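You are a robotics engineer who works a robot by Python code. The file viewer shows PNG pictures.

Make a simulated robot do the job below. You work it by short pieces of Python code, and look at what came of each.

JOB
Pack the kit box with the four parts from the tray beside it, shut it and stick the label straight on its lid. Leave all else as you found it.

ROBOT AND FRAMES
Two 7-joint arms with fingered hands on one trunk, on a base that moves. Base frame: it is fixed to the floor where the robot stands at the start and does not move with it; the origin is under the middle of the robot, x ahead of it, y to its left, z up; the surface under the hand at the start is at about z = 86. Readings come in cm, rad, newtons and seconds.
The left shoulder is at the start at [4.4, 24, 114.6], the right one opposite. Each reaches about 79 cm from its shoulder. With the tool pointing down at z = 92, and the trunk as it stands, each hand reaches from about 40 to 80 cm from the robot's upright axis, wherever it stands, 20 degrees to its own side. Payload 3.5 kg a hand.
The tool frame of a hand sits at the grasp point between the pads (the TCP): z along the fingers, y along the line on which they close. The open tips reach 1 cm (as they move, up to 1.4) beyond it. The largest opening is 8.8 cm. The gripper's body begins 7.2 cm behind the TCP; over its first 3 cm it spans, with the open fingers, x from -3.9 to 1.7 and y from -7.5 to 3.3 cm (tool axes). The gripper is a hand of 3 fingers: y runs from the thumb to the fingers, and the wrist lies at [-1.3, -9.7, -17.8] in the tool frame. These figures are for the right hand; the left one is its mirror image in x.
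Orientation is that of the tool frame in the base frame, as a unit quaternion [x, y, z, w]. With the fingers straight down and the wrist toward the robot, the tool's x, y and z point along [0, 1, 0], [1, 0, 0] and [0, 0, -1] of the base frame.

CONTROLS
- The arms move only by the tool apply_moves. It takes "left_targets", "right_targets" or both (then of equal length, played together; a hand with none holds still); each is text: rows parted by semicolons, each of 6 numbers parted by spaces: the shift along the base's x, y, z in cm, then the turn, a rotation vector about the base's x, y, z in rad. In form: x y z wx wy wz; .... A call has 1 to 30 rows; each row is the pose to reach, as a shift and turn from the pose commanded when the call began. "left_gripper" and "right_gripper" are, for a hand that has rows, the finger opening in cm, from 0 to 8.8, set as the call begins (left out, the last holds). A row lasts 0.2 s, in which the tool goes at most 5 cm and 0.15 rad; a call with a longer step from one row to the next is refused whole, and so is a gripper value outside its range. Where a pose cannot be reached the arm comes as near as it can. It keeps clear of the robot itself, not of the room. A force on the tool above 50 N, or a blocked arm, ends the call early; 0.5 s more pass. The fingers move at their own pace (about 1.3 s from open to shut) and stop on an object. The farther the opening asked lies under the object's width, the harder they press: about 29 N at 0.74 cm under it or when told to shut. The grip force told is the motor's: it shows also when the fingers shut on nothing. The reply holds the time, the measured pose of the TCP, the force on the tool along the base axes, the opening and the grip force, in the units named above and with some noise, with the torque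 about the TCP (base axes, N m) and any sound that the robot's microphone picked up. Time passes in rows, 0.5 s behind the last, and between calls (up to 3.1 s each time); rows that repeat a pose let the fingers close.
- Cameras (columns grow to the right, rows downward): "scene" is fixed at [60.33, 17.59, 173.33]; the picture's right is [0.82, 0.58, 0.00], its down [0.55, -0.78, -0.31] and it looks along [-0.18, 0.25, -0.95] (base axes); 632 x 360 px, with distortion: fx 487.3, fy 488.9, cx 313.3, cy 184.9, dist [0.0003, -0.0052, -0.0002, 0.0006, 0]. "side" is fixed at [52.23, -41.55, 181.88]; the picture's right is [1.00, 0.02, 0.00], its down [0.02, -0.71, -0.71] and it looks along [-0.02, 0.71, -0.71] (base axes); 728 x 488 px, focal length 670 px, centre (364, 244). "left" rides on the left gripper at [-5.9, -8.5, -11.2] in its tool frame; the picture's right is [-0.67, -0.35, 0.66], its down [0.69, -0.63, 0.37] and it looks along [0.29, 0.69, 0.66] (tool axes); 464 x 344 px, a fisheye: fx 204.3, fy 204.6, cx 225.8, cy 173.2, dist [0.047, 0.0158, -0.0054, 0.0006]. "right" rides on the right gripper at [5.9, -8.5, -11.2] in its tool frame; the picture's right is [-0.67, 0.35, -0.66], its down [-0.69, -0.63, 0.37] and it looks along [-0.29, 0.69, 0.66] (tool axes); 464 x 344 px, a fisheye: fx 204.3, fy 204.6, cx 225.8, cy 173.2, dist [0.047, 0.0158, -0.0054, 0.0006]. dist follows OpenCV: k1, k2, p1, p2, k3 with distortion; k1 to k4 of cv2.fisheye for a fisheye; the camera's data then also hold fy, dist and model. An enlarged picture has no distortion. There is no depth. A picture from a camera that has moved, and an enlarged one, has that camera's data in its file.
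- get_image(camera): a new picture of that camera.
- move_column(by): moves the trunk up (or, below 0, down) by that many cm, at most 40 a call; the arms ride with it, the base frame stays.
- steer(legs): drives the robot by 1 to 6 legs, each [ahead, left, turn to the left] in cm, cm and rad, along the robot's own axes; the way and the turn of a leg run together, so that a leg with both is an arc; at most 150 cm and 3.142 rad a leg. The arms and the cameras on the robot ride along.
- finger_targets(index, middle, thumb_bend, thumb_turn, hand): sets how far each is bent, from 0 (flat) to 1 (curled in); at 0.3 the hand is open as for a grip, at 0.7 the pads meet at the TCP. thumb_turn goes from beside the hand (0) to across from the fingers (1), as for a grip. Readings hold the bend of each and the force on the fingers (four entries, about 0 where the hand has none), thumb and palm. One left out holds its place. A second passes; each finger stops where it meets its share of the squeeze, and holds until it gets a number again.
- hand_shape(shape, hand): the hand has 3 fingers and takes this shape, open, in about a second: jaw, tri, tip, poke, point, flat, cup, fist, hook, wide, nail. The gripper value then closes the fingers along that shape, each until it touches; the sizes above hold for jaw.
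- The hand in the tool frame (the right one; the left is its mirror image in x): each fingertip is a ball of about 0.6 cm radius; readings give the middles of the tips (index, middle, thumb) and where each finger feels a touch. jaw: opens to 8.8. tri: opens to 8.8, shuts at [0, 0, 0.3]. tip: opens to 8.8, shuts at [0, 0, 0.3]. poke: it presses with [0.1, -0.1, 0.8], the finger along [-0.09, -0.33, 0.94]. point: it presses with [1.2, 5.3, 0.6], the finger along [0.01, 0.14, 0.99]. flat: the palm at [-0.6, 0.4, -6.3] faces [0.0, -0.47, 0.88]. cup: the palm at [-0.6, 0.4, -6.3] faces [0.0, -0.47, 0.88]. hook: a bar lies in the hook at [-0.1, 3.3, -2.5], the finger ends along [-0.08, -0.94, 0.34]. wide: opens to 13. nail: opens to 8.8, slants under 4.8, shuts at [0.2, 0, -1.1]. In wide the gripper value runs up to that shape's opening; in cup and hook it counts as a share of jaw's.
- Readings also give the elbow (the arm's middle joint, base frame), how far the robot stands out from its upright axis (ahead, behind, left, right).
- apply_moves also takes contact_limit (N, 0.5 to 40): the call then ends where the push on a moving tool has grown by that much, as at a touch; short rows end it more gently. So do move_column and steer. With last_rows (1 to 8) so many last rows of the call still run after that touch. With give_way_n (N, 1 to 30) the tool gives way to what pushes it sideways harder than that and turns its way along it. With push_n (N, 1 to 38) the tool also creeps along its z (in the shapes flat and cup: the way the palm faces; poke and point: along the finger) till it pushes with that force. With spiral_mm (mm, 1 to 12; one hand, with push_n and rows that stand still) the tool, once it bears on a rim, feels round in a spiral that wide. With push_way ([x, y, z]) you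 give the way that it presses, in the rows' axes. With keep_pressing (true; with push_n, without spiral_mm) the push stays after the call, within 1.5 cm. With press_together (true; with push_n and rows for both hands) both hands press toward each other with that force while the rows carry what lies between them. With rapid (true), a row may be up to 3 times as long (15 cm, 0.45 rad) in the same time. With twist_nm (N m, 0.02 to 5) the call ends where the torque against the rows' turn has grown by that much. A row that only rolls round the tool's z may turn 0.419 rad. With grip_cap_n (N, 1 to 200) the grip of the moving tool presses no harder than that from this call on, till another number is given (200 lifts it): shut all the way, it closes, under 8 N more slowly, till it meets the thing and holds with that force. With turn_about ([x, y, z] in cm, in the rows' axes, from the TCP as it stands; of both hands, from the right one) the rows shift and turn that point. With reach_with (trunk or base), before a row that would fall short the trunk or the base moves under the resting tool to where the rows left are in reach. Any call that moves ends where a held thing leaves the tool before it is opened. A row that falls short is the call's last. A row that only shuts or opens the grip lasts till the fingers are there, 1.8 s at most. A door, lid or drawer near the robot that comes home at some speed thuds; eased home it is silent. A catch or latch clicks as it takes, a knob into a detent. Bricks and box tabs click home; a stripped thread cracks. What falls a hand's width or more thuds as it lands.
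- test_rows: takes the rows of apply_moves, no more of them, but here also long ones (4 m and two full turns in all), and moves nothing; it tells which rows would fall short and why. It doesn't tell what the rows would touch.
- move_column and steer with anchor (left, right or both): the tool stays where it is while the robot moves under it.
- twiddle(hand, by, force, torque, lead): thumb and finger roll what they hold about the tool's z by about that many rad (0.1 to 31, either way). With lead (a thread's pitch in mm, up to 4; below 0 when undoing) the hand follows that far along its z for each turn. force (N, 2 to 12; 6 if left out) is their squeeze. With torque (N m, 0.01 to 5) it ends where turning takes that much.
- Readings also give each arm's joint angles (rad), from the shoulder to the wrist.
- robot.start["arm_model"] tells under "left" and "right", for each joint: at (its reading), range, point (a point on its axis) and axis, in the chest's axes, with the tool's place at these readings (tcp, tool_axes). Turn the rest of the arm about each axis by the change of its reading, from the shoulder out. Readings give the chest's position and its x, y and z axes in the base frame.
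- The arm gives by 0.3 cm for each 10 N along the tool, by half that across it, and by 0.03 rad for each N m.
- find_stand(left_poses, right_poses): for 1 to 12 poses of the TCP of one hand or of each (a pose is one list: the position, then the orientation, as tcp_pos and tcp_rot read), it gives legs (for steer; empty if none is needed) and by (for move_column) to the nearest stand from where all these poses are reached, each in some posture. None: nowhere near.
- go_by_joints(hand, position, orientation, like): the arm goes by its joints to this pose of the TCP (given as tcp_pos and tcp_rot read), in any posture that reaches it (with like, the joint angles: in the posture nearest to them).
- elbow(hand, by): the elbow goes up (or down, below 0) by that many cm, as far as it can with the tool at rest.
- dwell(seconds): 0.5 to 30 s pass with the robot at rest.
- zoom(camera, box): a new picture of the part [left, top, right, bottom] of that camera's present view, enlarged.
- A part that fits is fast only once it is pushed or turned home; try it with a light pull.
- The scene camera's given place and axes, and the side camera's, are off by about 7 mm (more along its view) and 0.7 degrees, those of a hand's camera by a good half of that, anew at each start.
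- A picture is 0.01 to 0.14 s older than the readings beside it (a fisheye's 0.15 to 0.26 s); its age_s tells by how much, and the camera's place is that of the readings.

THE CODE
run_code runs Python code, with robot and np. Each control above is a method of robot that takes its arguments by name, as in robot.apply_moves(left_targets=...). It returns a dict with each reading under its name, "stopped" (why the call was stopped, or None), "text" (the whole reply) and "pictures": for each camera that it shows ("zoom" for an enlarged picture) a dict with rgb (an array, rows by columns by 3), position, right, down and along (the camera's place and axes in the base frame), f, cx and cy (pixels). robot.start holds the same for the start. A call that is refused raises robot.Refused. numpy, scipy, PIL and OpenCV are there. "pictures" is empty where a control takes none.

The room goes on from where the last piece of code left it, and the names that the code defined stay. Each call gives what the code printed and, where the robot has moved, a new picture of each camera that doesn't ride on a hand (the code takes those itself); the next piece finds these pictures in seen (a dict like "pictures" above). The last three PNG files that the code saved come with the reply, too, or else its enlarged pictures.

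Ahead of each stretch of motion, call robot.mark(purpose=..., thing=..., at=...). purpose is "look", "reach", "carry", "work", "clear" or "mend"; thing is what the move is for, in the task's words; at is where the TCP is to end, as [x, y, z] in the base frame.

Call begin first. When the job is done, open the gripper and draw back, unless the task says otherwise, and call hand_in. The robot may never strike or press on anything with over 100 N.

Request:
begin()

```text
The code runs in /workdir/runs/start0.
time_s: 0.0
left_tcp_pos: [36.01, 43.09, 102.36]
left_tcp_rot: [0.708, 0.706, -0.001, -0.001]
left_force: [-0.9, 0.0, 0.1]
left_wrist_torque: [-0.01, -0.03, 0.02]
left_finger_gap: 8.74
left_grasp_force: 0.0
left_shape: jaw
left_bend: [0.3, 0.3, 0.3, 0.97]
left_finger forces: [0.0, 0.0, 0.0, 0.0, 0.0, 0.1]
left_fingertips: [[-0.47, 4.93, 0.17], [0.89, 5.03, 0.27], [-0.08, -5.08, 0.09]]
left_joint angles: [-0.408, 1.361, 0.834, 2.269, 1.829, -1.56, 0.92]
left_elbow: [0.58, 53.63, 111.28]
right_tcp_pos: [45.3, 6.89, 108.47]
right_tcp_rot: [0.707, 0.707, 0.0, 0.0]
right_force: [0.3, 0.6, -1.4]
right_wrist_torque: [0.04, 0.04, 0.0]
right_finger_gap: 8.77
right_grasp_force: 0.1
right_shape: jaw
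right_bend: [0.3, 0.3, 0.3, 0.97]
right_finger forces: [0.1, 0.0, 0.0, 0.1, 0.0, 0.0]
right_fingertips: [[0.54, 4.9, 0.17], [-0.87, 5.05, 0.3], [0.08, -4.99, 0.14]]
right_joint angles: [2.217, 0.565, -1.548, 1.796, -2.215, 1.644, -1.894]
right_elbow: [33.32, -22.33, 132.27]
trunk travel left (down, up): [-22.5, 23.0]
robot x, y, heading: [-0.28, 0.25, -0.002]
stands out: [51.7, 23.0, 60.5, 30.2]
chest position: [1.5, 0.12, 114.75]
chest axes: [[0.9899, -0.0003, -0.142], [0.0, 1.0, -0.0018], [0.142, 0.0018, 0.9899]]
at 0 s; pictures: scene, side
```

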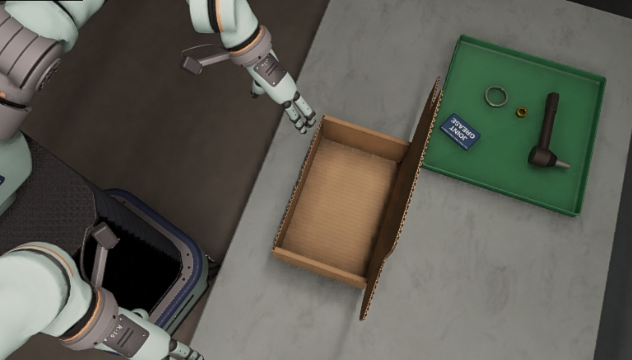

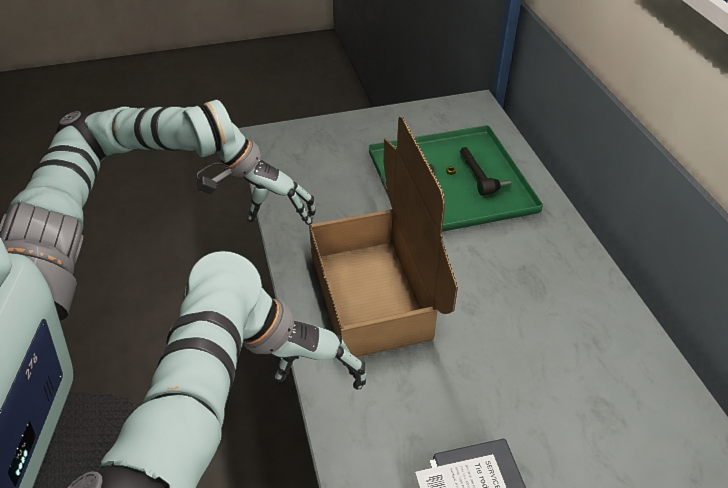

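```python
import numpy as np, cv2, json
from PIL import Image
print(robot.start.keys())
for k,v in robot.start['pictures'].items():
    print(k, {a:(b if a!='rgb' else b.shape) for a,b in v.items()})
print(robot.start['arm_model'])
z1=robot.zoom(camera='scene', box=[250,60,470,330])
z2=robot.zoom(camera='scene', box=[420,20,620,225])
z3=robot.zoom(camera='side', box=[280,100,480,370])
for z in (z1,z2,z3):
    print({a:(b if a!='rgb' else b.shape) for a,b in z['pictures']['zoom'].items()})
```

```text
dict_keys(['stopped', 'text', 'time_s', 'left_tcp_pos', 'left_tcp_rot', 'left_force', 'left_wrist_torque', 'left_finger_gap', 'left_grasp_force', 'left_shape', 'left_bend', 'left_finger forces', 'left_fingertips', 'left_joint angles', 'left_elbow', 'right_tcp_pos', 'right_tcp_rot', 'right_force', 'right_wrist_torque', 'right_finger_gap', 'right_grasp_force', 'right_shape', 'right_bend', 'right_finger forces', 'right_fingertips', 'right_joint angles', 'right_elbow', 'trunk travel left (down, up)', 'robot x, y, heading', 'stands out', 'chest position', 'chest axes', 'pictures', 'arm_model'])
scene {'position': array([ 60.33,  17.59, 173.33]), 'right': array([0.8159, 0.5782, 0.    ]), 'down': array([ 0.5493, -0.7752, -0.312 ]), 'along': array([-0.1804,  0.2545, -0.9501]), 'f': 487.3, 'cx': 313.3, 'cy': 184.9, 'fy': 488.9, 'dist': array([ 0.0003, -0.0052, -0.0002,  0.0006,  0.    ]), 'model': 'radial', 'age_s': 0.032, 'rgb': (360, 632, 3)}
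right {'position': array([ 36.8 ,  12.76, 119.68]), 'right': array([ 0.3485, -0.6697,  0.6558]), 'down': array([-0.6302, -0.6853, -0.3649]), 'along': array([ 0.6938, -0.2861, -0.6609]), 'f': 204.3, 'cx': 225.8, 'cy': 173.2, 'fy': 204.6, 'dist': array([ 0.047 ,  0.0158, -0.0054,  0.0006]), 'model': 'fisheye', 'age_s': 0.242, 'rgb': (344, 464, 3)}
left {'position': array([ 27.43,  37.04, 113.61]), 'right': array([-0.3502, -0.6701, -0.6545]), 'down': array([-0.6288,  0.686 , -0.3659]), 'along': array([ 0.6942,  0.2835, -0.6616]), 'f': 204.3, 'cx': 225.8, 'cy': 173.2, 'fy': 204.6, 'dist': array([ 0.047 ,  0.0158, -0.0054,  0.0006]), 'model': 'fisheye', 'age_s': 0.202, 'rgb': (344, 464, 3)}
side {'position': array([ 52.23, -41.55, 181.88]), 'right': array([0.9997, 0.0229, 0.    ]), 'down': array([ 0.0162, -0.7071, -0.7069]), 'along': array([-0.0162,  0.7067, -0.7073]), 'f': 670.4, 'cx': 364.0, 'cy': 244.0, 'age_s': 0.04, 'rgb': (488, 728, 3)}
{'left': {'at': [-0.40806, 1.36066, 0.83497, 2.26806, 1.82893, -1.56067, 0.91892], 'range': [[-1.15192, 2.96706], [-0.40143, 2.56563], [-2.56563, 2.56563], [0.03491, 2.51327], [-2.86234, 2.86234], [-2.86234, 2.86234], [-3.00197, 3.00197]], 'point': [[3.72, 17.09, 0.12], [2.93, 23.78, 0.29], [1.18, 32.51, -1.24], [-0.38, 53.6, -3.58], [8.06, 52.26, 0.79], [23.47, 43.9, 9.18], [27.37, 43.91, 5.31]], 'axis': [[0.0009, -0.9548, -0.2973], [0.9187, 0.1182, -0.3768], [0.1936, -0.9664, 0.1689], [0.45, -0.0655, -0.8906], [-0.7926, 0.4302, -0.4321], [-0.8404, -0.5242, -0.1378], [-0.7098, -0.0013, 0.7044]], 'slides': [False, False, False, False, False, False, False], 'tcp': [35.6, 42.67, -7.03], 'tool_axes': [[0.0009, 1.0, 0.0027], [0.9897, -0.0013, 0.143], [0.143, 0.0026, -0.9897]]}, 'right': {'at': [2.21622, 0.56531, -1.54863, 1.79525, -2.215, 1.64445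, -1.89298], 'range': [[-1.15192, 2.96706], [-0.40143, 2.56563], [-2.56563, 2.56563], [0.03491, 2.51327], [-2.86234, 2.86234], [-2.86234, 2.86234], [-3.00197, 3.00197]], 'point': [[3.73, -17.51, 0.06], [5.32, -23.31, 3.1], [12.27, -24.04, 8.82], [29.06, -22.91, 21.85], [31.53, -13.66, 21.24], [31.92, 5.14, 16.31], [35.83, 5.15, 12.44]], 'axis': [[-0.0004, -0.9559, 0.2938], [0.6033, -0.2345, -0.7622], [0.7695, -0.08, 0.6337], [-0.6078, 0.2131, 0.765], [0.02, 0.9672, -0.2534], [-0.2235, 0.2769, -0.9346], [0.7099, 0.0023, -0.7043]], 'slides': [False, False, False, False, False, False, False], 'tcp': [44.05, 6.46, 0.1], 'tool_axes': [[-0.0003, 1.0, 0.0029], [0.9897, -0.0001, 0.1431], [0.1431, 0.0029, -0.9897]]}}
{'position': array([ 60.33,  17.59, 173.33]), 'right': array([0.8159, 0.5782, 0.    ]), 'down': array([ 0.5493, -0.7752, -0.312 ]), 'along': array([-0.1804,  0.2545, -0.9501]), 'f': 647.2, 'cx': 254.0, 'cy': 165.2, 'age_s': 0.032, 'rgb': (357, 632, 3)}
{'position': array([ 60.33,  17.59, 173.33]), 'right': array([0.8159, 0.5782, 0.    ]), 'down': array([ 0.5493, -0.7752, -0.312 ]), 'along': array([-0.1804,  0.2545, -0.9501]), 'f': 852.3, 'cx': 61.5, 'cy': 287.4, 'age_s': 0.032, 'rgb': (357, 632, 3)}
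{'position': array([ 52.23, -41.55, 181.88]), 'right': array([0.9997, 0.0229, 0.    ]), 'down': array([ 0.0162, -0.7071, -0.7069]), 'along': array([-0.0162,  0.7067, -0.7073]), 'f': 1211.7, 'cx': 335.1, 'cy': 260.3, 'age_s': 0.04, 'rgb': (488, 728, 3)}
at 0 s; pictures: 002_zoom.png, 003_zoom.png, 004_zoom.png
```

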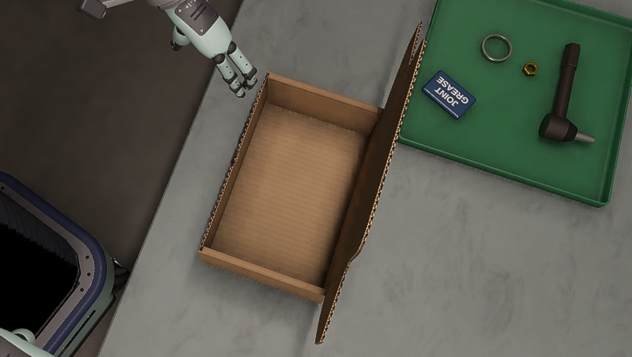

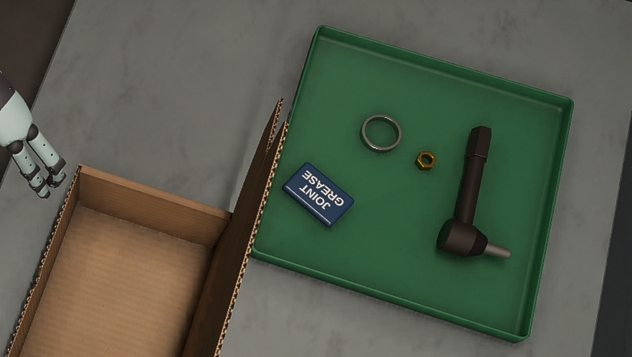

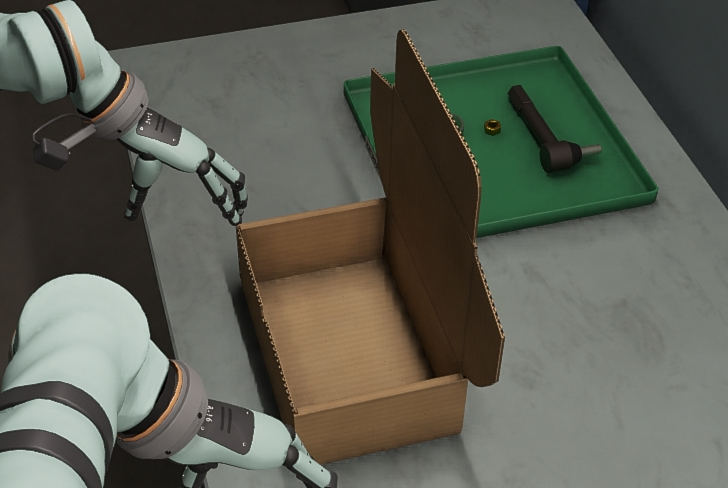

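```python
def save(p,name,s=1):
    im=Image.fromarray(p['rgb'])
    if s!=1: im=im.resize((int(im.width*s),int(im.height*s)),Image.LANCZOS)
    im.save(name)
r=robot.get_image(camera='right'); print(r['text']); pr=r['pictures']['right']
r=robot.get_image(camera='left'); pl=r['pictures']['left']
save(pr,'r.png',2); save(pl,'l.png',2)
z=robot.zoom(camera='side', box=[400,400,540,488]); pz=z['pictures']['zoom']; save(pz,'z.png')
```

```text
taken
at 0 s; pictures: r.png, l.png, z.png
```

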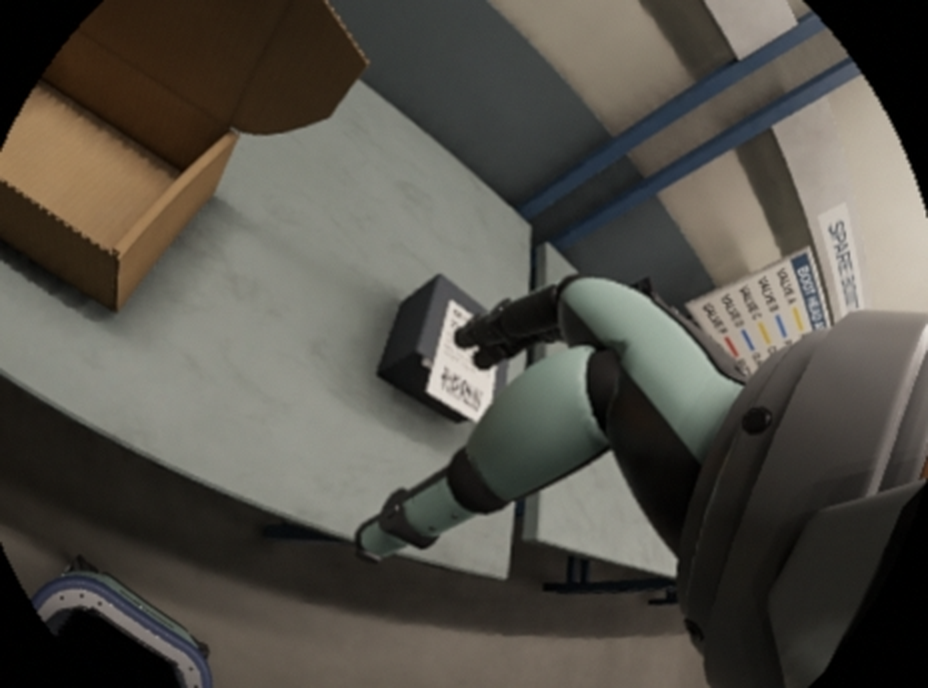

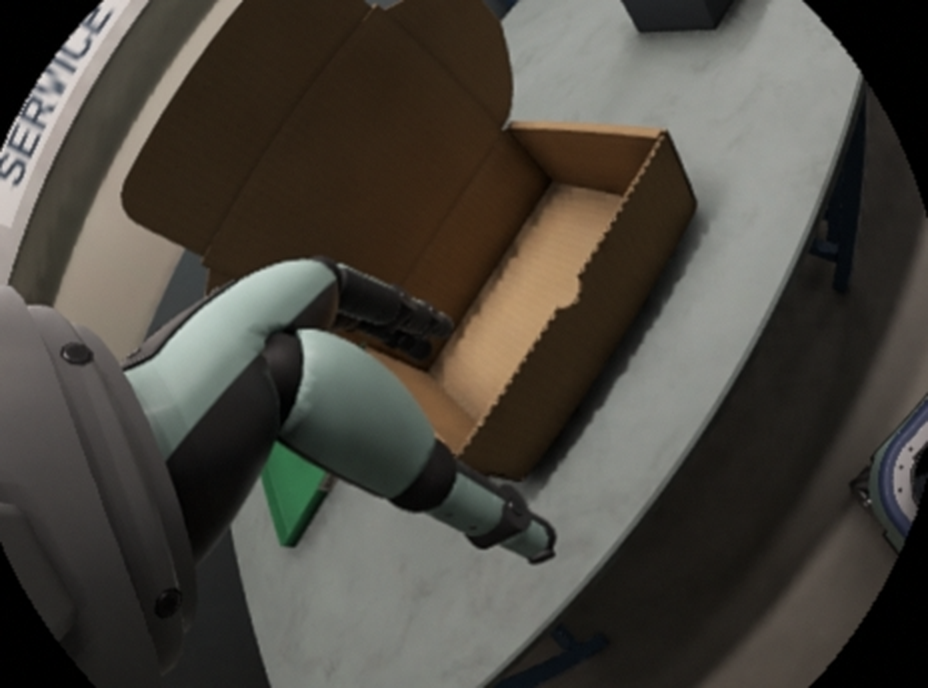

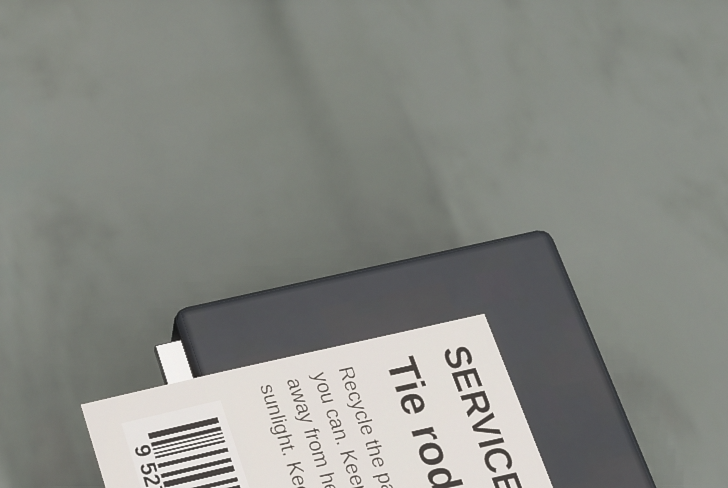

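```python
def Z(cam,box,name=None):
    p=robot.zoom(camera=cam,box=box)['pictures']['zoom']
    if name: save(p,name)
    return p
za=Z('side',[295,110,475,230],'a.png')
zb=Z('side',[295,200,475,370],'b.png')
zc=Z('scene',[260,190,420,330],'c.png')
```

```text
at 0 s; pictures: a.png, b.png, c.png
```

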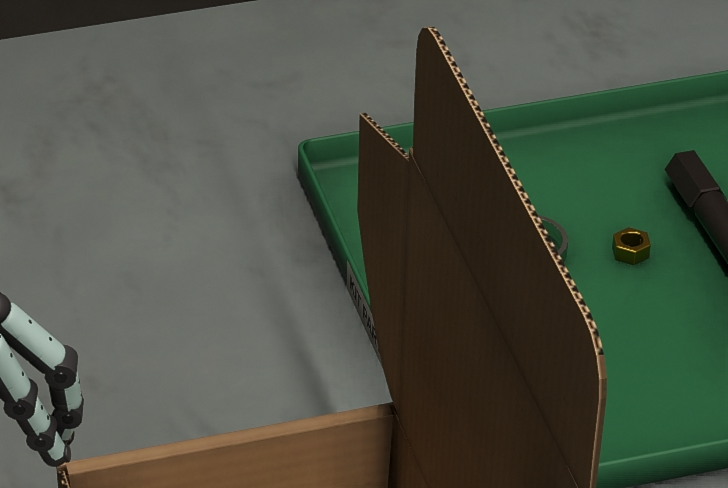

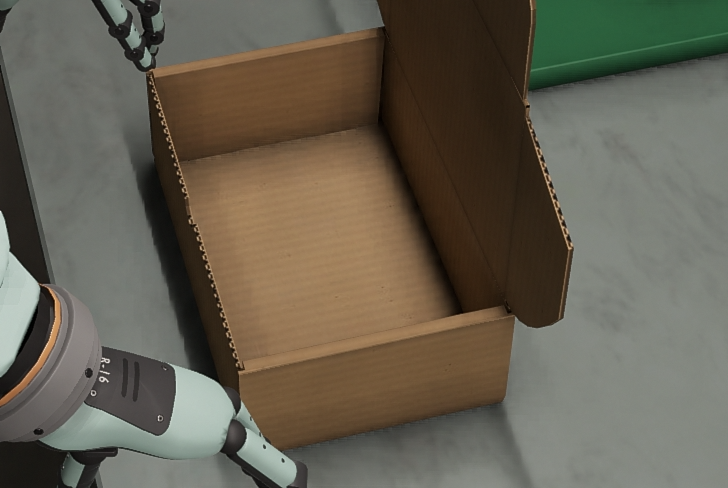

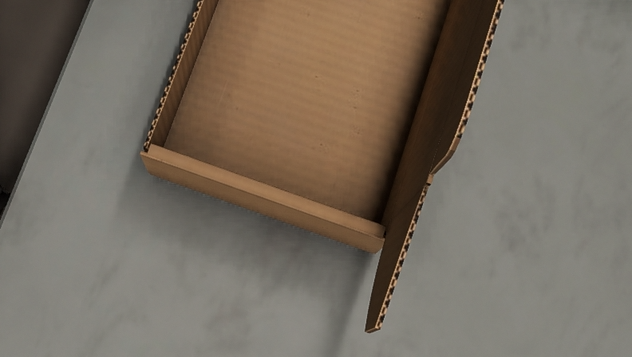

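```python
zd=Z('scene',[300,65,460,185],'a.png')
ze=Z('scene',[430,75,590,180],'b.png')
zf=Z('side',[420,135,525,205],'c.png')
```

```text
at 0 s; pictures: a.png, b.png, c.png
```

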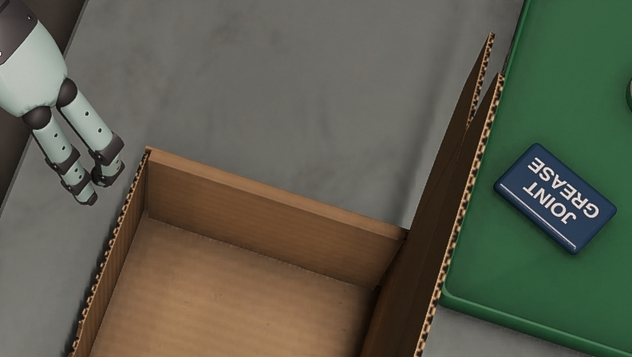

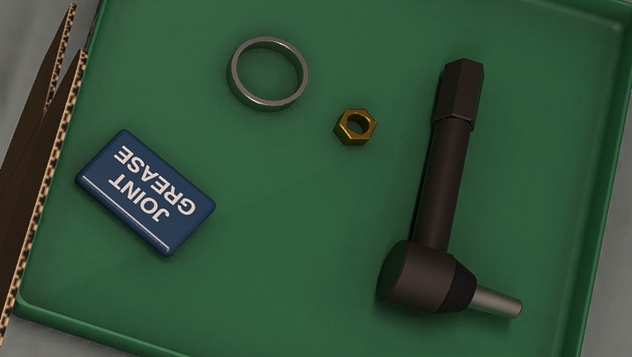

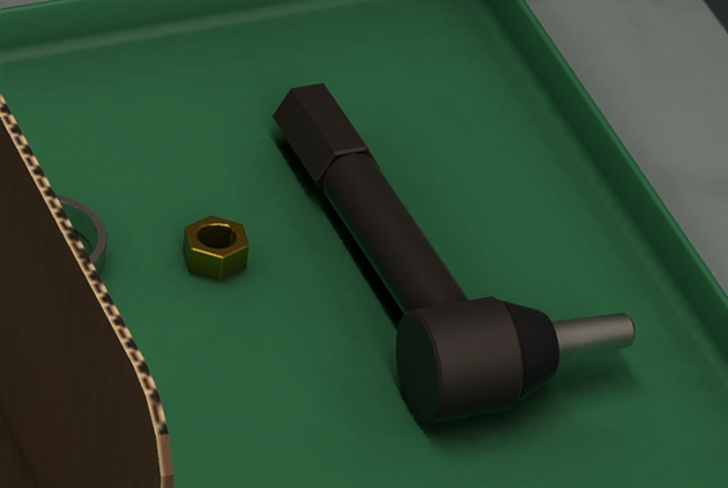

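```python
from scipy.spatial.transform import Rotation as R
from scipy.optimize import least_squares
def ray(p,u,v):
    fy=p.get('fy',p['f'])
    x=(u-p['cx'])/p['f']; y=(v-p['cy'])/fy
    m=p.get('model')
    if m=='fisheye':
        k=p['dist']; td=np.hypot(x,y); th=td
        for i in range(30):
            th=td/(1+k[0]*th**2+k[1]*th**4+k[2]*th**6+k[3]*th**8)
        d=np.array([x/td*np.sin(th),y/td*np.sin(th),np.cos(th)]) if td>1e-9 else np.array([0,0,1.])
    elif m=='radial':
        pt=cv2.undistortPoints(np.array([[[u,v]]],float),np.array([[p['f'],0,p['cx']],[0,fy,p['cy']],[0,0,1]]),np.array(p['dist']))[0,0]
        d=np.array([pt[0],pt[1],1.])
    else: d=np.array([x,y,1.])
    w=d[0]*np.array(p['right'])+d[1]*np.array(p['down'])+d[2]*np.array(p['along'])
    return np.array(p['position'],float), w/np.linalg.norm(w)
def proj(p,P):
    P=np.array(P,float)-p['position']
    c=np.array([P@p['right'],P@p['down'],P@p['along']])
    fy=p.get('fy',p['f']); m=p.get('model')
    if m=='fisheye':
        k=p['dist']; r=np.hypot(c[0],c[1]); th=np.arctan2(r,c[2])
        td=th*(1+k[0]*th**2+k[1]*th**4+k[2]*th**6+k[3]*th**8)
        return np.array([p['cx']+p['f']*td*c[0]/r,p['cy']+fy*td*c[1]/r])
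    x,y=c[0]/c[2],c[1]/c[2]
    if m=='radial':
        k=p['dist']; r2=x*x+y*y; s=1+k[0]*r2+k[1]*r2*r2
        x,y=x*s+2*k[2]*x*y+k[3]*(r2+2*x*x), y*s+k[2]*(r2+2*y*y)+2*k[3]*x*y
    return np.array([p['cx']+p['f']*x,p['cy']+fy*y])
def tri(*obs):
    A=np.zeros((3,3));b=np.zeros(3);rs=[]
    for p,u,v in obs:
        o,d=ray(p,u,v);M=np.eye(3)-np.outer(d,d);A+=M;b+=M@o;rs.append((o,M))
    X=np.linalg.solve(A,b)
    return X.round(2),[round(float(np.linalg.norm(M@(X-o))),2) for o,M in rs]
def onz(p,u,v,z):
    o,d=ray(p,u,v); return (o+d*(z-o[2])/d[2]).round(2)
print('front-left top',tri((zb,149,71),(zd,147,147)))
print('front-right top',tri((zb,240,374),(zc,140,154)))
print('back-right top',tri((zb,514,316),(zc,383,239)))
print('back-left top',tri((zb,384,28),(zd,406,230)))
print('inner BL bottom',tri((zb,379,123),(zd,377,288)))
print('R flap tip top',tri((zb,571,248),(zc,380,329)))
print('R flap root top',tri((zb,527,107),(zc,429,183)))
print('L flap tip top',tri((za,363,115),(zd,492,35)))
print('nut top',tri((zf,216,236),(ze,357,124)))
print('stud tip',tri((zf,630,330),(ze,519,309)))
print('rod end',tri((zf,308,86),(ze,467,60)))
print('pr box FR top',onz(pr,116/2,256/2,94), 'FR bottom', onz(pr,115/2,310/2,86))
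print('FR top',tri((zb,240,374),(zc,140,154),(pr,118/2,256/2),(pl,666/2,130/2)))
print('BR top',tri((zb,514,316),(zc,383,239),(pr,238/2,135/2),(pl,512/2,122/2)))
print('BR bottom',onz(zb,504,402,86))
print('label',tri((pz,81,405),(pr,426/2,391/2)),tri((pz,485,314),(pr,450/2,300/2)))
print('disp',tri((pz,548,231),(pr,441/2,274/2)))
```

```text
front-left top (array([39.68, 50.19, 95.13]), [0.31, 0.31])
front-right top (array([46.72, 25.47, 95.03]), [0.38, 0.38])
back-right top (array([62.3 , 29.9 , 95.17]), [0.5, 0.5])
back-left top (array([55.07, 54.42, 95.38]), [0.35, 0.35])
inner BL bottom (array([55.02, 54.07, 86.72]), [0.31, 0.31])
R flap tip top (array([ 64.18,  24.1 , 107.69]), [0.26, 0.26])
R flap root top (array([ 62.09,  31.09, 110.93]), [0.24, 0.24])
L flap tip top (array([ 53.63,  60.26, 107.89]), [0.11, 0.11])
nut top (array([68.63, 75.48, 88.74]), [0.21, 0.21])
stud tip (array([80.93, 70.26, 89.39]), [0.28, 0.28])
rod end (array([71.8 , 81.66, 90.1 ]), [0.34, 0.34])
pr box FR top [47.35 25.16 94.  ] FR bottom [47.39 25.16 86.  ]
FR top (array([46.74, 24.94, 95.31]), [0.4, 0.67, 0.5, 0.38])
BR top (array([62.21, 29.33, 95.11]), [0.69, 0.77, 0.55, 0.5])
BR bottom [62.92 30.52 86.  ]
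label (array([58.17,  1.74, 93.74]), [0.29, 0.29]) (array([69.17,  4.42, 93.74]), [0.44, 0.44])
disp (array([71.17,  6.87, 93.72]), [0.52, 0.52])
at 0 s; pictures: none, as the robot has not moved
```

```python
from PIL import ImageDraw
def tips(rd,h):
    Rm=R.from_quat(rd[h+'_tcp_rot']).as_matrix()
    return np.array(rd[h+'_tcp_pos'])+np.array(rd[h+'_fingertips'])@Rm.T
def over(p,pts,name,s=1,lines=()):
    im=Image.fromarray(p['rgb'])
    if s!=1: im=im.resize((int(im.width*s),int(im.height*s)),Image.LANCZOS)
    d=ImageDraw.Draw(im)
    for P in pts:
        u,v=(proj(p,P)+0.5)*s-0.5; d.ellipse([u-2,v-2,u+2,v+2],outline=(255,0,0))
    for L in lines:
        for A_,B_ in zip(L[:-1],L[1:]):
            q=[tuple((proj(p,np.array(A_)*(1-t)+np.array(B_)*t)+0.5)*s-0.5) for t in np.linspace(0,1,10)]
            d.line(q,fill=(0,255,255))
    im.save(name)
S=robot.start
TL=tips(S,'left');TR=tips(S,'right');print(TL,TR)
z1=Z('scene',[235,75,340,140]); over(z1,TL,'a.png')
z2=Z('side',[230,165,350,245]); over(z2,TL,'b.png')
z3=Z('side',[260,330,380,410]); over(z3,TR,'c.png')
for z,T in((z1,TL),(z2,TL),(z3,TR)): print([proj(z,t).round(1) for t in T])
sc=S['pictures']['scene'];sd=S['pictures']['side']
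print('table edge',onz(sc,328,2,86),onz(sc,190,352,86),onz(sd,318,486,86),onz(sd,489,91,86),onz(sd,726,438,86))
print('base',onz(sc,210,265,25),onz(sc,110,190,25))
```

```text
[[ 40.93815009  42.60605636 102.17605636]
 [ 41.04171363  43.96576844 102.07576844]
 [ 30.92955975  43.0243712  102.2843712 ]] [[ 50.2    7.43 108.3 ]
 [ 50.35   6.02 108.17]
 [ 40.31   6.97 108.33]]
[array([411.2, 331.8]), array([441.5, 299.9]), array([143.6, 139.5])]
[array([484.8, 363.3]), array([492.3, 333.4]), array([136.6, 345. ])]
[array([588.3, 293.4]), array([593.4, 353.8]), array([122.9, 301.9])]
table edge [22.47 76.46 86.  ] [43.87  4.61 86.  ] [44.37  3.27 86.  ] [ 81.47 111.65  86.  ] [107.78  12.54  86.  ]
base [21.31 18.3  25.  ] [-19.85  18.36  25.  ]
at 0 s; pictures: a.png, b.png, c.png
```

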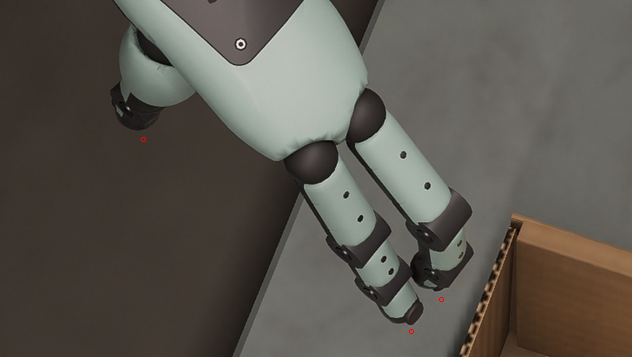

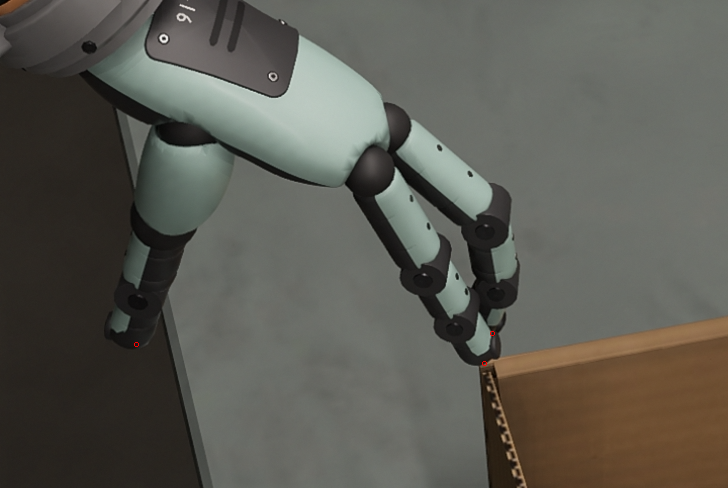

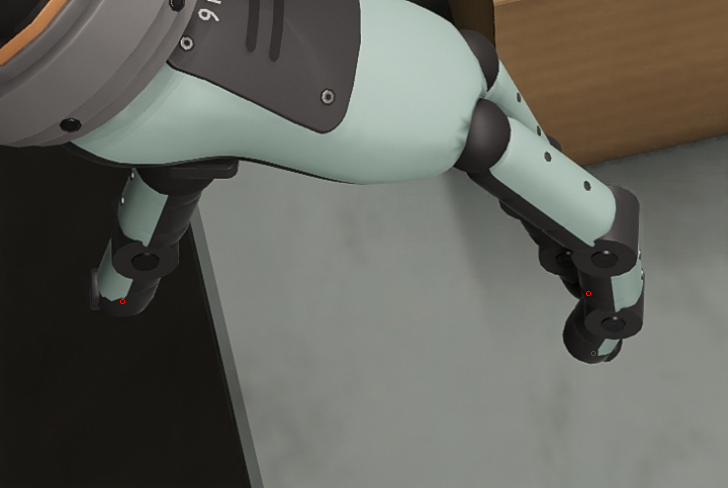

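```python
CORR={c:np.zeros(6) for c in ('scene','side','left','right')}
def cor(p,cam,c=None):
    c=CORR[cam] if c is None else c
    M=np.array([p['right'],p['down'],p['along']],float).T
    M2=M@R.from_rotvec(c[3:]).as_matrix()
    q=dict(p); q['position']=np.array(p['position'])+M@c[:3]
    q['right'],q['down'],q['along']=M2[:,0],M2[:,1],M2[:,2]
    return q
KNOWN=[(z1,'scene',402,308,TL[0],4),(z1,'scene',432,275,TL[1],4),(z1,'scene',138,115,TL[2],4),
(z2,'side',477,347,TL[0],4),(z2,'side',488,318,TL[1],4),(z2,'side',132,329,TL[2],4),
(z3,'side',587,343,TR[1],4),(z3,'side',121,297,TR[2],4)]
H=lambda u,v:((u+.5)/2-.5,(v+.5)/2-.5)
PTS={
'FLtop':[(zb,'side',149,71,1.5),(zd,'scene',147,147,1.5),(z1,'scene',514,215,2),(z2,'side',482,363,2)],
'FRtop':[(zb,'side',240,374,1.5),(zc,'scene',140,154,1.5),(pr,'right',*H(118,256),1),(pl,'left',*H(666,130),1)],
'BRtop':[(zb,'side',514,316,1.5),(zc,'scene',383,239,2),(pr,'right',*H(238,135),1),(pl,'left',*H(512,122),1.5)],
'BLtop':[(zb,'side',384,28,2),(zd,'scene',406,230,2)],
'BLin':[(zb,'side',379,123,2),(zd,'scene',377,288,2)],
'BRin':[(pr,'right',*H(182,172),1),(pl,'left',*H(552,181),1)],
'FRbot':[(pr,'right',*H(116,311),1),(pl,'left',*H(697,206),1),(zc,'scene',147,171,3)],
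'BRbot':[(zb,'side',504,402,2),(pr,'right',*H(215,196),1.5),(zc,'scene',373,253,3)],
'RflapTip':[(zb,'side',571,248,2),(zc,'scene',380,329,2),(pr,'right',*H(368,64),1)],
'RflapRoot':[(zb,'side',527,107,2),(zc,'scene',429,183,2),(pl,'left',*H(384,9),1.5)],
'LflapTip':[(za,'side',363,115,2),(zd,'scene',492,35,2)],
'nut':[(zf,'side',216,236,2),(ze,'scene',357,124,1.5)],
'stud':[(zf,'side',630,330,3),(ze,'scene',519,309,2)],
'lab1':[(pz,'side',81,405,2),(pr,'right',*H(426,391),1)],
'lab2':[(pz,'side',485,314,2),(pr,'right',*H(450,300),1)],
'disp':[(pz,'side',545,232,4),(pr,'right',*H(441,274),1)],
}
ZPRI={'FRbot':(86,0.4),'BRbot':(86,0.4)}
def bundle():
    cams=list(CORR); names=list(PTS)
    X0=[tri(*[(o[0],o[2],o[3]) for o in PTS[n]])[0] for n in names]
    def f(x):
        C={c:x[6*i:6*i+6] for i,c in enumerate(cams)}; X=x[24:].reshape(-1,3); r=[]
        for c in cams:
            s=1 if c in('scene','side') else 0.55
            r+=list(C[c][:3]/(np.array([.4,.4,.7])*s))+list(C[c][3:]/(0.008*s))
        for p,c,u,v,P,s in KNOWN: r+=list((proj(cor(p,c,C[c]),P)-[u,v])/s)
        for n,P in zip(names,X):
            for p,c,u,v,s in PTS[n]: r+=list((proj(cor(p,c,C[c]),P)-[u,v])/s)
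            if n in ZPRI: r.append((P[2]-ZPRI[n][0])/ZPRI[n][1])
        return np.array(r)
    s=least_squares(f,np.r_[np.zeros(24),np.ravel(X0)],loss='soft_l1')
    for i,c in enumerate(cams): CORR[c]=s.x[6*i:6*i+6]; print(c,CORR[c].round(4))
    X=dict(zip(names,s.x[24:].reshape(-1,3)))
    for n in names: print(n,X[n].round(2),[ (proj(cor(p,c),X[n])-[u,v]).round(1).tolist() for p,c,u,v,s_ in PTS[n]])
    for p,c,u,v,P,s_ in KNOWN: print(c,(proj(cor(p,c),P)-[u,v]).round(1))
    return X
X=bundle()
```

```text
scene [ 0.1178  0.0085 -0.0643 -0.0093  0.0025 -0.0059]
side [ 0.2973 -0.1049  0.405  -0.0051 -0.0019  0.0076]
left [-0.4584  0.4069  0.2097 -0.0028 -0.0039 -0.0011]
right [-0.0103 -0.1176 -0.4051  0.0042 -0.0007 -0.0018]
FLtop [39.96 49.93 94.6 ] [[-1.8, -0.4], [0.1, -0.1], [0.5, 0.9], [0.1, -0.0]]
FRtop [47.09 25.13 94.77] [[-0.1, -0.6], [0.0, 0.2], [0.5, 0.1], [0.3, 0.3]]
BRtop [62.71 29.65 94.59] [[-1.4, -0.3], [1.4, 2.3], [0.3, -0.2], [0.4, 1.0]]
BLtop [55.39 54.45 94.45] [[-2.0, -0.3], [1.0, 1.0]]
BLin [55.37 54.02 85.81] [[0.1, 0.0], [-0.0, -0.0]]
BRin [58.79 31.28 89.82] [[-0.3, 1.1], [-1.2, -0.3]]
FRbot [47.   25.23 86.7 ] [[-0.3, 0.3], [0.1, 0.2], [1.9, 1.7]]
BRbot [62.79 29.79 86.05] [[-0.1, 0.4], [-1.0, -1.1], [-0.0, 0.8]]
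RflapTip [ 64.57  23.94 107.05] [[1.4, 1.0], [-0.9, -1.0], [-0.0, -0.6]]
RflapRoot [ 62.46  30.99 110.24] [[0.3, 0.6], [-0.5, -0.1], [-1.9, 0.2]]
LflapTip [ 53.95  60.42 106.96] [[-0.2, -0.0], [0.1, 0.1]]
nut [69.13 76.2  87.06] [[0.5, 0.1], [-0.4, -0.4]]
stud [81.67 71.15 87.48] [[1.0, -0.0], [-0.6, -0.4]]
lab1 [58.26  1.74 93.48] [[-0.0, 0.0], [0.0, -0.1]]
lab2 [69.28  4.48 93.55] [[-0.1, 0.1], [0.0, -0.3]]
disp [71.21  6.92 93.54] [[-0.3, 0.5], [0.0, -0.3]]
scene [-0. -2.]
scene [ 0.5 -0.7]
scene [-2.7 -3.4]
side [2.9 1.5]
side [-0.7  0.4]
side [-1.5  3.8]
side [ 6.4 -1.3]
side [-0. -4.]
at 0 s; pictures: none, as the robot has not moved
```

```python
PTS.pop('BRin'); X=bundle()
scC=cor(sc,'scene');sdC=cor(sd,'side');zeC=cor(ze,'scene');zfC=cor(zf,'side');zaC=cor(za,'side');zbC=cor(zb,'side');zdC=cor(zd,'scene');zcC=cor(zc,'scene')
zg=Z('scene',[400,25,620,225],'a.png');zh=Z('side',[360,110,555,240],'b.png')
zi=Z('scene',[470,75,545,125],'c.png')
```

```text
scene [ 0.1194  0.0031 -0.0588 -0.0094  0.0025 -0.006 ]
side [ 0.2931 -0.1041  0.411  -0.0051 -0.0019  0.0074]
left [-0.3893  0.3788  0.3015 -0.0032 -0.0029 -0.0012]
right [ 0.007  -0.1062 -0.4378  0.0047 -0.0006 -0.0012]
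FLtop [39.95 49.94 94.6 ] [[-1.8, -0.4], [0.1, -0.1], [0.6, 0.9], [0.1, -0.0]]
FRtop [47.09 25.14 94.75] [[-0.2, -0.5], [0.0, 0.1], [0.4, 0.3], [0.0, 0.2]]
BRtop [62.71 29.66 94.59] [[-1.4, -0.3], [1.3, 2.3], [0.2, 0.0], [-0.1, 0.8]]
BLtop [55.39 54.46 94.45] [[-2.0, -0.3], [1.0, 1.0]]
BLin [55.37 54.02 85.8 ] [[0.0, 0.0], [-0.0, -0.0]]
FRbot [46.99 25.23 86.69] [[-0.4, 0.5], [-0.1, 0.1], [1.7, 1.6]]
BRbot [62.79 29.79 86.06] [[-0.0, 0.4], [-1.0, -0.9], [-0.0, 0.9]]
RflapTip [ 64.56  23.94 107.08] [[1.5, 0.8], [-1.0, -0.9], [-0.1, -0.5]]
RflapRoot [ 62.46  31.01 110.21] [[0.3, 0.8], [-0.4, -0.2], [-2.5, 0.1]]
LflapTip [ 53.95  60.42 106.96] [[-0.1, -0.0], [0.1, 0.1]]
nut [69.13 76.2  87.06] [[0.5, 0.1], [-0.4, -0.4]]
stud [81.66 71.15 87.49] [[1.0, -0.0], [-0.6, -0.4]]
lab1 [58.26  1.74 93.51] [[-0.0, 0.0], [0.0, -0.1]]
lab2 [69.28  4.47 93.58] [[-0.1, 0.1], [0.0, -0.2]]
disp [71.21  6.91 93.57] [[-0.3, 0.5], [0.0, -0.3]]
scene [-0.  -1.9]
scene [ 0.5 -0.6]
scene [-2.8 -3.4]
side [2.9 1.4]
side [-0.6  0.4]
side [-1.4  3.7]
side [ 6.4 -1.3]
side [-0.1 -4. ]
at 0 s; pictures: a.png, b.png, c.png
```

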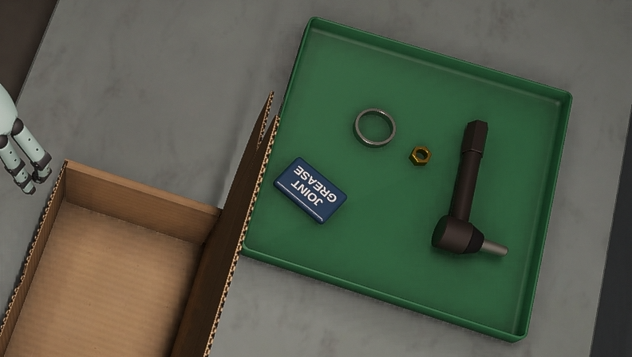

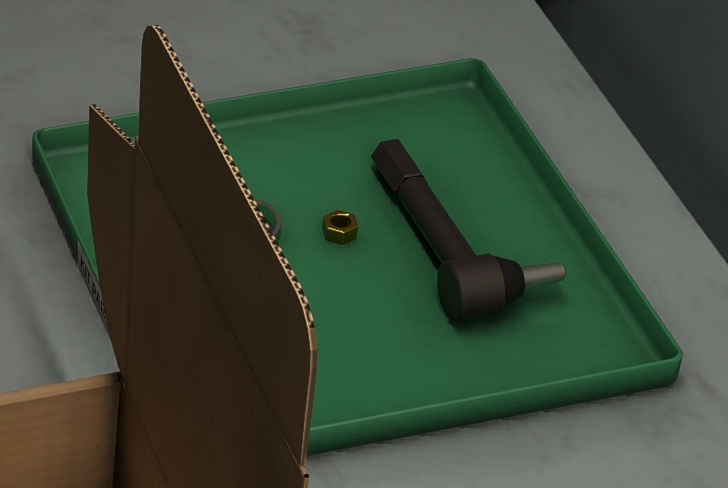

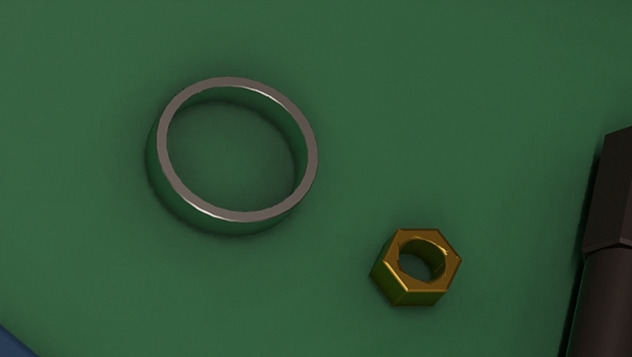

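```python
zgC=cor(zg,'scene');zhC=cor(zh,'side');ziC=cor(zi,'scene')
ang=np.arctan2(*(X['BRtop']-X['FRtop']+X['BLtop']-X['FLtop'])[[1,0]]); ang2=np.arctan2(*(X['FLtop']-X['FRtop']+X['BLtop']-X['BRtop'])[[1,0]])-np.pi/2
print(np.degrees(ang),np.degrees(ang2))
TH=np.radians(16.3)
A=np.array([np.cos(TH),np.sin(TH),0]);B=np.array([-np.sin(TH),np.cos(TH),0]);UP=np.array([0,0,1.])
O=(X['FLtop']+X['FRtop']+X['BLtop']+X['BRtop'])/4;O[2]=0
print('O',O)
def T(P): P=np.array(P,float)-O; return np.array([P@A,P@B,P[2]]).round(2)
def W(a,b,z): return O+a*A+b*B+z*UP
for n in X: print(n,T(X[n]))
def t2(*o):
    P,e=tri(*o); return T(P),e
print('tray FL',t2((zgC,311,17),(zhC,35,131)),'BL',t2((zgC,572,93),(zhC,479,59)),'BR',t2((zgC,524,340),(zhC,682,354)),'FR',T(onz(zgC,245,250,88)))
print('tray BR bottom',T(onz(zhC,677,380,86)))
print('robot',T([0,0,0]),'edge',T(onz(scC,328,2,86)),T(onz(scC,190,352,86)),T(onz(sdC,318,486,86)))
for z in (87.2,):
    print('ring',[T(onz(ziC,u,v,z)) for u,v in((237,149),(157,140),(318,158),(228,76),(246,222))])
    print('nut top',[T(onz(ziC,u,v,z)) for u,v in((399,229),(438,229),(462,260),(446,291),(406,291),(383,260))])
    print('nut bottom',[T(onz(ziC,u,v,86.2)) for u,v in((369,274),(393,305),(432,306))])
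print('nut side top',[T(onz(zfC,u,v,87.2)) for u,v in((214,215),(243,225),(248,247),(220,257),(190,248),(185,227))])
print('nut side bot',[T(onz(zfC,u,v,86.2)) for u,v in((246,270),(219,280),(188,271))])
print('ring side',T(onz(zhC,282,222,87.2)))
print('grease',[T(onz(zeC,u,v,86.9)) for u,v in((123,128),(217,204),(170,255),(75,178))])
print('rod hex end',T(onz(zeC,465,66,87.6)),T(onz(zfC,300,104,87.6)),'neck',T(onz(zeC,431,245,87.8)),T(onz(zfC,435,310,87.8)),'width',T(onz(zeC,424,180,87.8)),T(onz(zeC,459,185,87.8)))
print('head',t2((zeC,393,270),(zfC,418,368)), T(onz(zeC,420,277,88)))
print('front flap top', t2((zaC,432,28),(zdC,499,76)))
print('front flap R',t2((zaC,602,355),(zcC,455,146)))
print('L flap root',T(onz(zaC,411,155,110.2)),T(onz(zdC,467,128,110.2)))
```

```text
16.220509306783068 16.246157272717504
O [51.28371247 39.79875596  0.        ]
FLtop [-8.03 12.91 94.6 ]
FRtop [ -8.14 -12.89  94.75]
BRtop [  8.12 -12.94  94.59]
BLtop [ 8.05 12.92 94.45]
BLin [ 7.91 12.51 85.8 ]
FRbot [ -8.21 -12.78  86.69]
BRbot [  8.24 -12.83  86.06]
RflapTip [  8.3  -18.95 107.08]
RflapRoot [  8.26 -11.57 110.21]
LflapTip [  8.34  19.05 106.96]
nut [27.34 29.93 87.06]
stud [37.96 21.57 87.49]
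lab1 [ -3.99 -38.49  93.51]
lab2 [  7.36 -38.96  93.58]
disp [  9.89 -37.16  93.57]
tray FL (array([11.68, 41.95, 88.23]), [0.06, 0.06]) BL (array([41.69, 43.  , 87.08]), [0.03, 0.03]) BR (array([40.89, 12.3 , 88.39]), [0.1, 0.1]) FR [12.06 12.42 88.  ]
tray BR bottom [41.15 12.7  86.  ]
robot [-60.39 -23.81   0.  ] edge [-16.82  42.11  86.  ] [-16.21 -32.42  86.  ] [-17.09 -33.35  86.  ]
ring [array([21.86, 31.48, 87.2 ]), array([19.72, 31.02, 87.2 ]), array([24.02, 31.95, 87.2 ]), array([21.12, 33.61, 87.2 ]), array([22.59, 29.38, 87.2 ])]
nut top [array([26.58, 30.57, 87.2 ]), array([27.58, 30.92, 87.2 ]), array([28.4 , 30.22, 87.2 ]), array([28.17, 29.17, 87.2 ]), array([27.15, 28.8 , 87.2 ]), array([26.37, 29.51, 87.2 ])]
nut bottom [array([26.37, 29.58, 86.2 ]), array([27.18, 28.87, 86.2 ]), array([28.21, 29.2 , 86.2 ])]
nut side top [array([27.57, 30.8 , 87.2 ]), array([28.28, 30.07, 87.2 ]), array([28.05, 28.97, 87.2 ]), array([27.  , 28.75, 87.2 ]), array([26.24, 29.43, 87.2 ]), array([26.45, 30.47, 87.2 ])]
nut side bot [array([28.09, 29.02, 86.2 ]), array([27.07, 28.79, 86.2 ]), array([26.28, 29.48, 86.2 ])]
ring side [23.87 30.62 87.2 ]
grease [array([14.8 , 25.29, 86.9 ]), array([20.98, 22.46, 86.9 ]), array([19.22, 18.57, 86.9 ]), array([13.  , 21.35, 86.9 ])]
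rod hex end [32.33 35.29 87.6 ] [32.13 35.05 87.6 ] neck [32.57 23.53 87.8 ] [32.26 23.78 87.8 ] width [31.43 27.29 87.8 ] [33.34 27.63 87.8 ]
head (array([30.85, 21.46, 87.66]), [0.08, 0.08]) [32.29 21.34 88.  ]
front flap top (array([  8.36,  10.28, 117.58]), [0.17, 0.17])
front flap R (array([  8.17, -11.07, 117.85]), [0.05, 0.05])
L flap root [  8.23  11.5  110.2 ] [  8.21  11.68 110.2 ]
at 0 s; pictures: none, as the robot has not moved
```

```python
RT=np.array([A,B,UP]).T   # T -> world
def Rdown(yaw,tilt=0,roll=0):
    # tool y along yaw (deg, box frame), z down; tilt>0 leans z toward +y ; roll about y
    y=np.array([np.cos(np.radians(yaw)),np.sin(np.radians(yaw)),0]);z=np.array([0,0,-1.]);x=np.cross(y,z)
    M=np.array([x,y,z]).T@R.from_euler('x',-tilt,degrees=True).as_matrix()@R.from_euler('y',roll,degrees=True).as_matrix()
    return M
def Ryz(y,z):
    z=np.array(z,float);z/=np.linalg.norm(z);y=np.array(y,float);y-=z*(y@z);y/=np.linalg.norm(y)
    return np.array([np.cross(y,z),y,z]).T
def pose(p,M): return list(map(float,W(*p)))+list(map(float,R.from_matrix(RT@M).as_quat()))
AM=S['arm_model']
def fk(h,q):
    m=AM[h];Rm=np.eye(3);t=np.zeros(3);pts=[]
    for i in range(7):
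        p=np.array(m['point'][i]);ax=np.array(m['axis'][i]);ax=ax/np.linalg.norm(ax)
        pts.append(Rm@p+t)
        Ri=R.from_rotvec(ax*(q[i]-m['at'][i])).as_matrix()
        t=Rm@(p-Ri@p)+t;Rm=Rm@Ri
    return Rm@np.array(m['tcp'])+t,Rm@np.array(m['tool_axes']).T,np.array(pts)
Cax=np.array(S['chest axes']).T;Cp=np.array(S['chest position'])
for h in('left','right'):
    p,M,pts=fk(h,S[h+'_joint angles']);print(h,(Cax@p+Cp).round(2),S[h+'_tcp_pos']); print((pts@Cax.T+Cp).round(1)); print('in tool',((pts-p)@M).round(1)[3:])
LP=[pose((32.4,25.3,87.6),Rdown(0)),pose((27.3,29.8,87),Rdown(-71)),pose((21.9,31.5,87),Rdown(-70)),pose((17,21.9,87),Rdown(-114)),pose((0,0,88),Rdown(-40)),pose((0,-3,87),Rdown(-80))]
for i,p in enumerate(LP): print(i,robot.find_stand(left_poses=[p])['text'])
print(robot.find_stand(left_poses=LP))
```

```text
left [ 35.73  42.71 102.64] [36.01, 43.09, 102.36]
[[  5.2  17.2 114.3]
 [  4.4  23.9 114.6]
 [  2.5  32.6 113.3]
 [  0.6  53.7 111.2]
 [  9.6  52.4 114.3]
 [ 26.   44.  120.4]
 [ 29.3  44.  116. ]]
in tool [[ 10.9 -35.1  -8.6]
 [  9.6 -26.1 -11.7]
 [  1.3  -9.7 -17.8]
 [  1.3  -6.4 -13.4]]
right [ 45.08   6.6  108.61] [45.3, 6.89, 108.47]
[[  5.2 -17.4 114.3]
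 [  7.2 -23.2 117.1]
 [ 14.9 -23.9 121.8]
 [ 33.4 -22.7 132.3]
 [ 35.7 -13.5 131.3]
 [ 35.4   5.3 126.4]
 [ 38.7   5.3 122. ]]
in tool [[-29.3 -11.8 -23.7]
 [-20.1  -9.4 -22.8]
 [ -1.3  -9.7 -17.8]
 [ -1.3  -6.4 -13.4]]
0 legs: [[22.5, 22.5, 0.0]]
by: 0.0
1 legs: [[22.5, 37.5, 0.0]]
by: 0.0
2 legs: [[22.5, 30.0, 0.0]]
by: 0.0
3 legs: [[22.5, 30.0, 0.0]]
by: 0.0
4 legs: []
by: 0.0
5 legs: []
by: -10.0
{'stopped': None, 'text': 'legs: [[22.5, 37.5, 0.0]]\nby: 0.0', 'legs': [[22.5, 37.5, 0.0]], 'by': 0.0, 'pictures': {}}
at 0 s; pictures: scene, side
```

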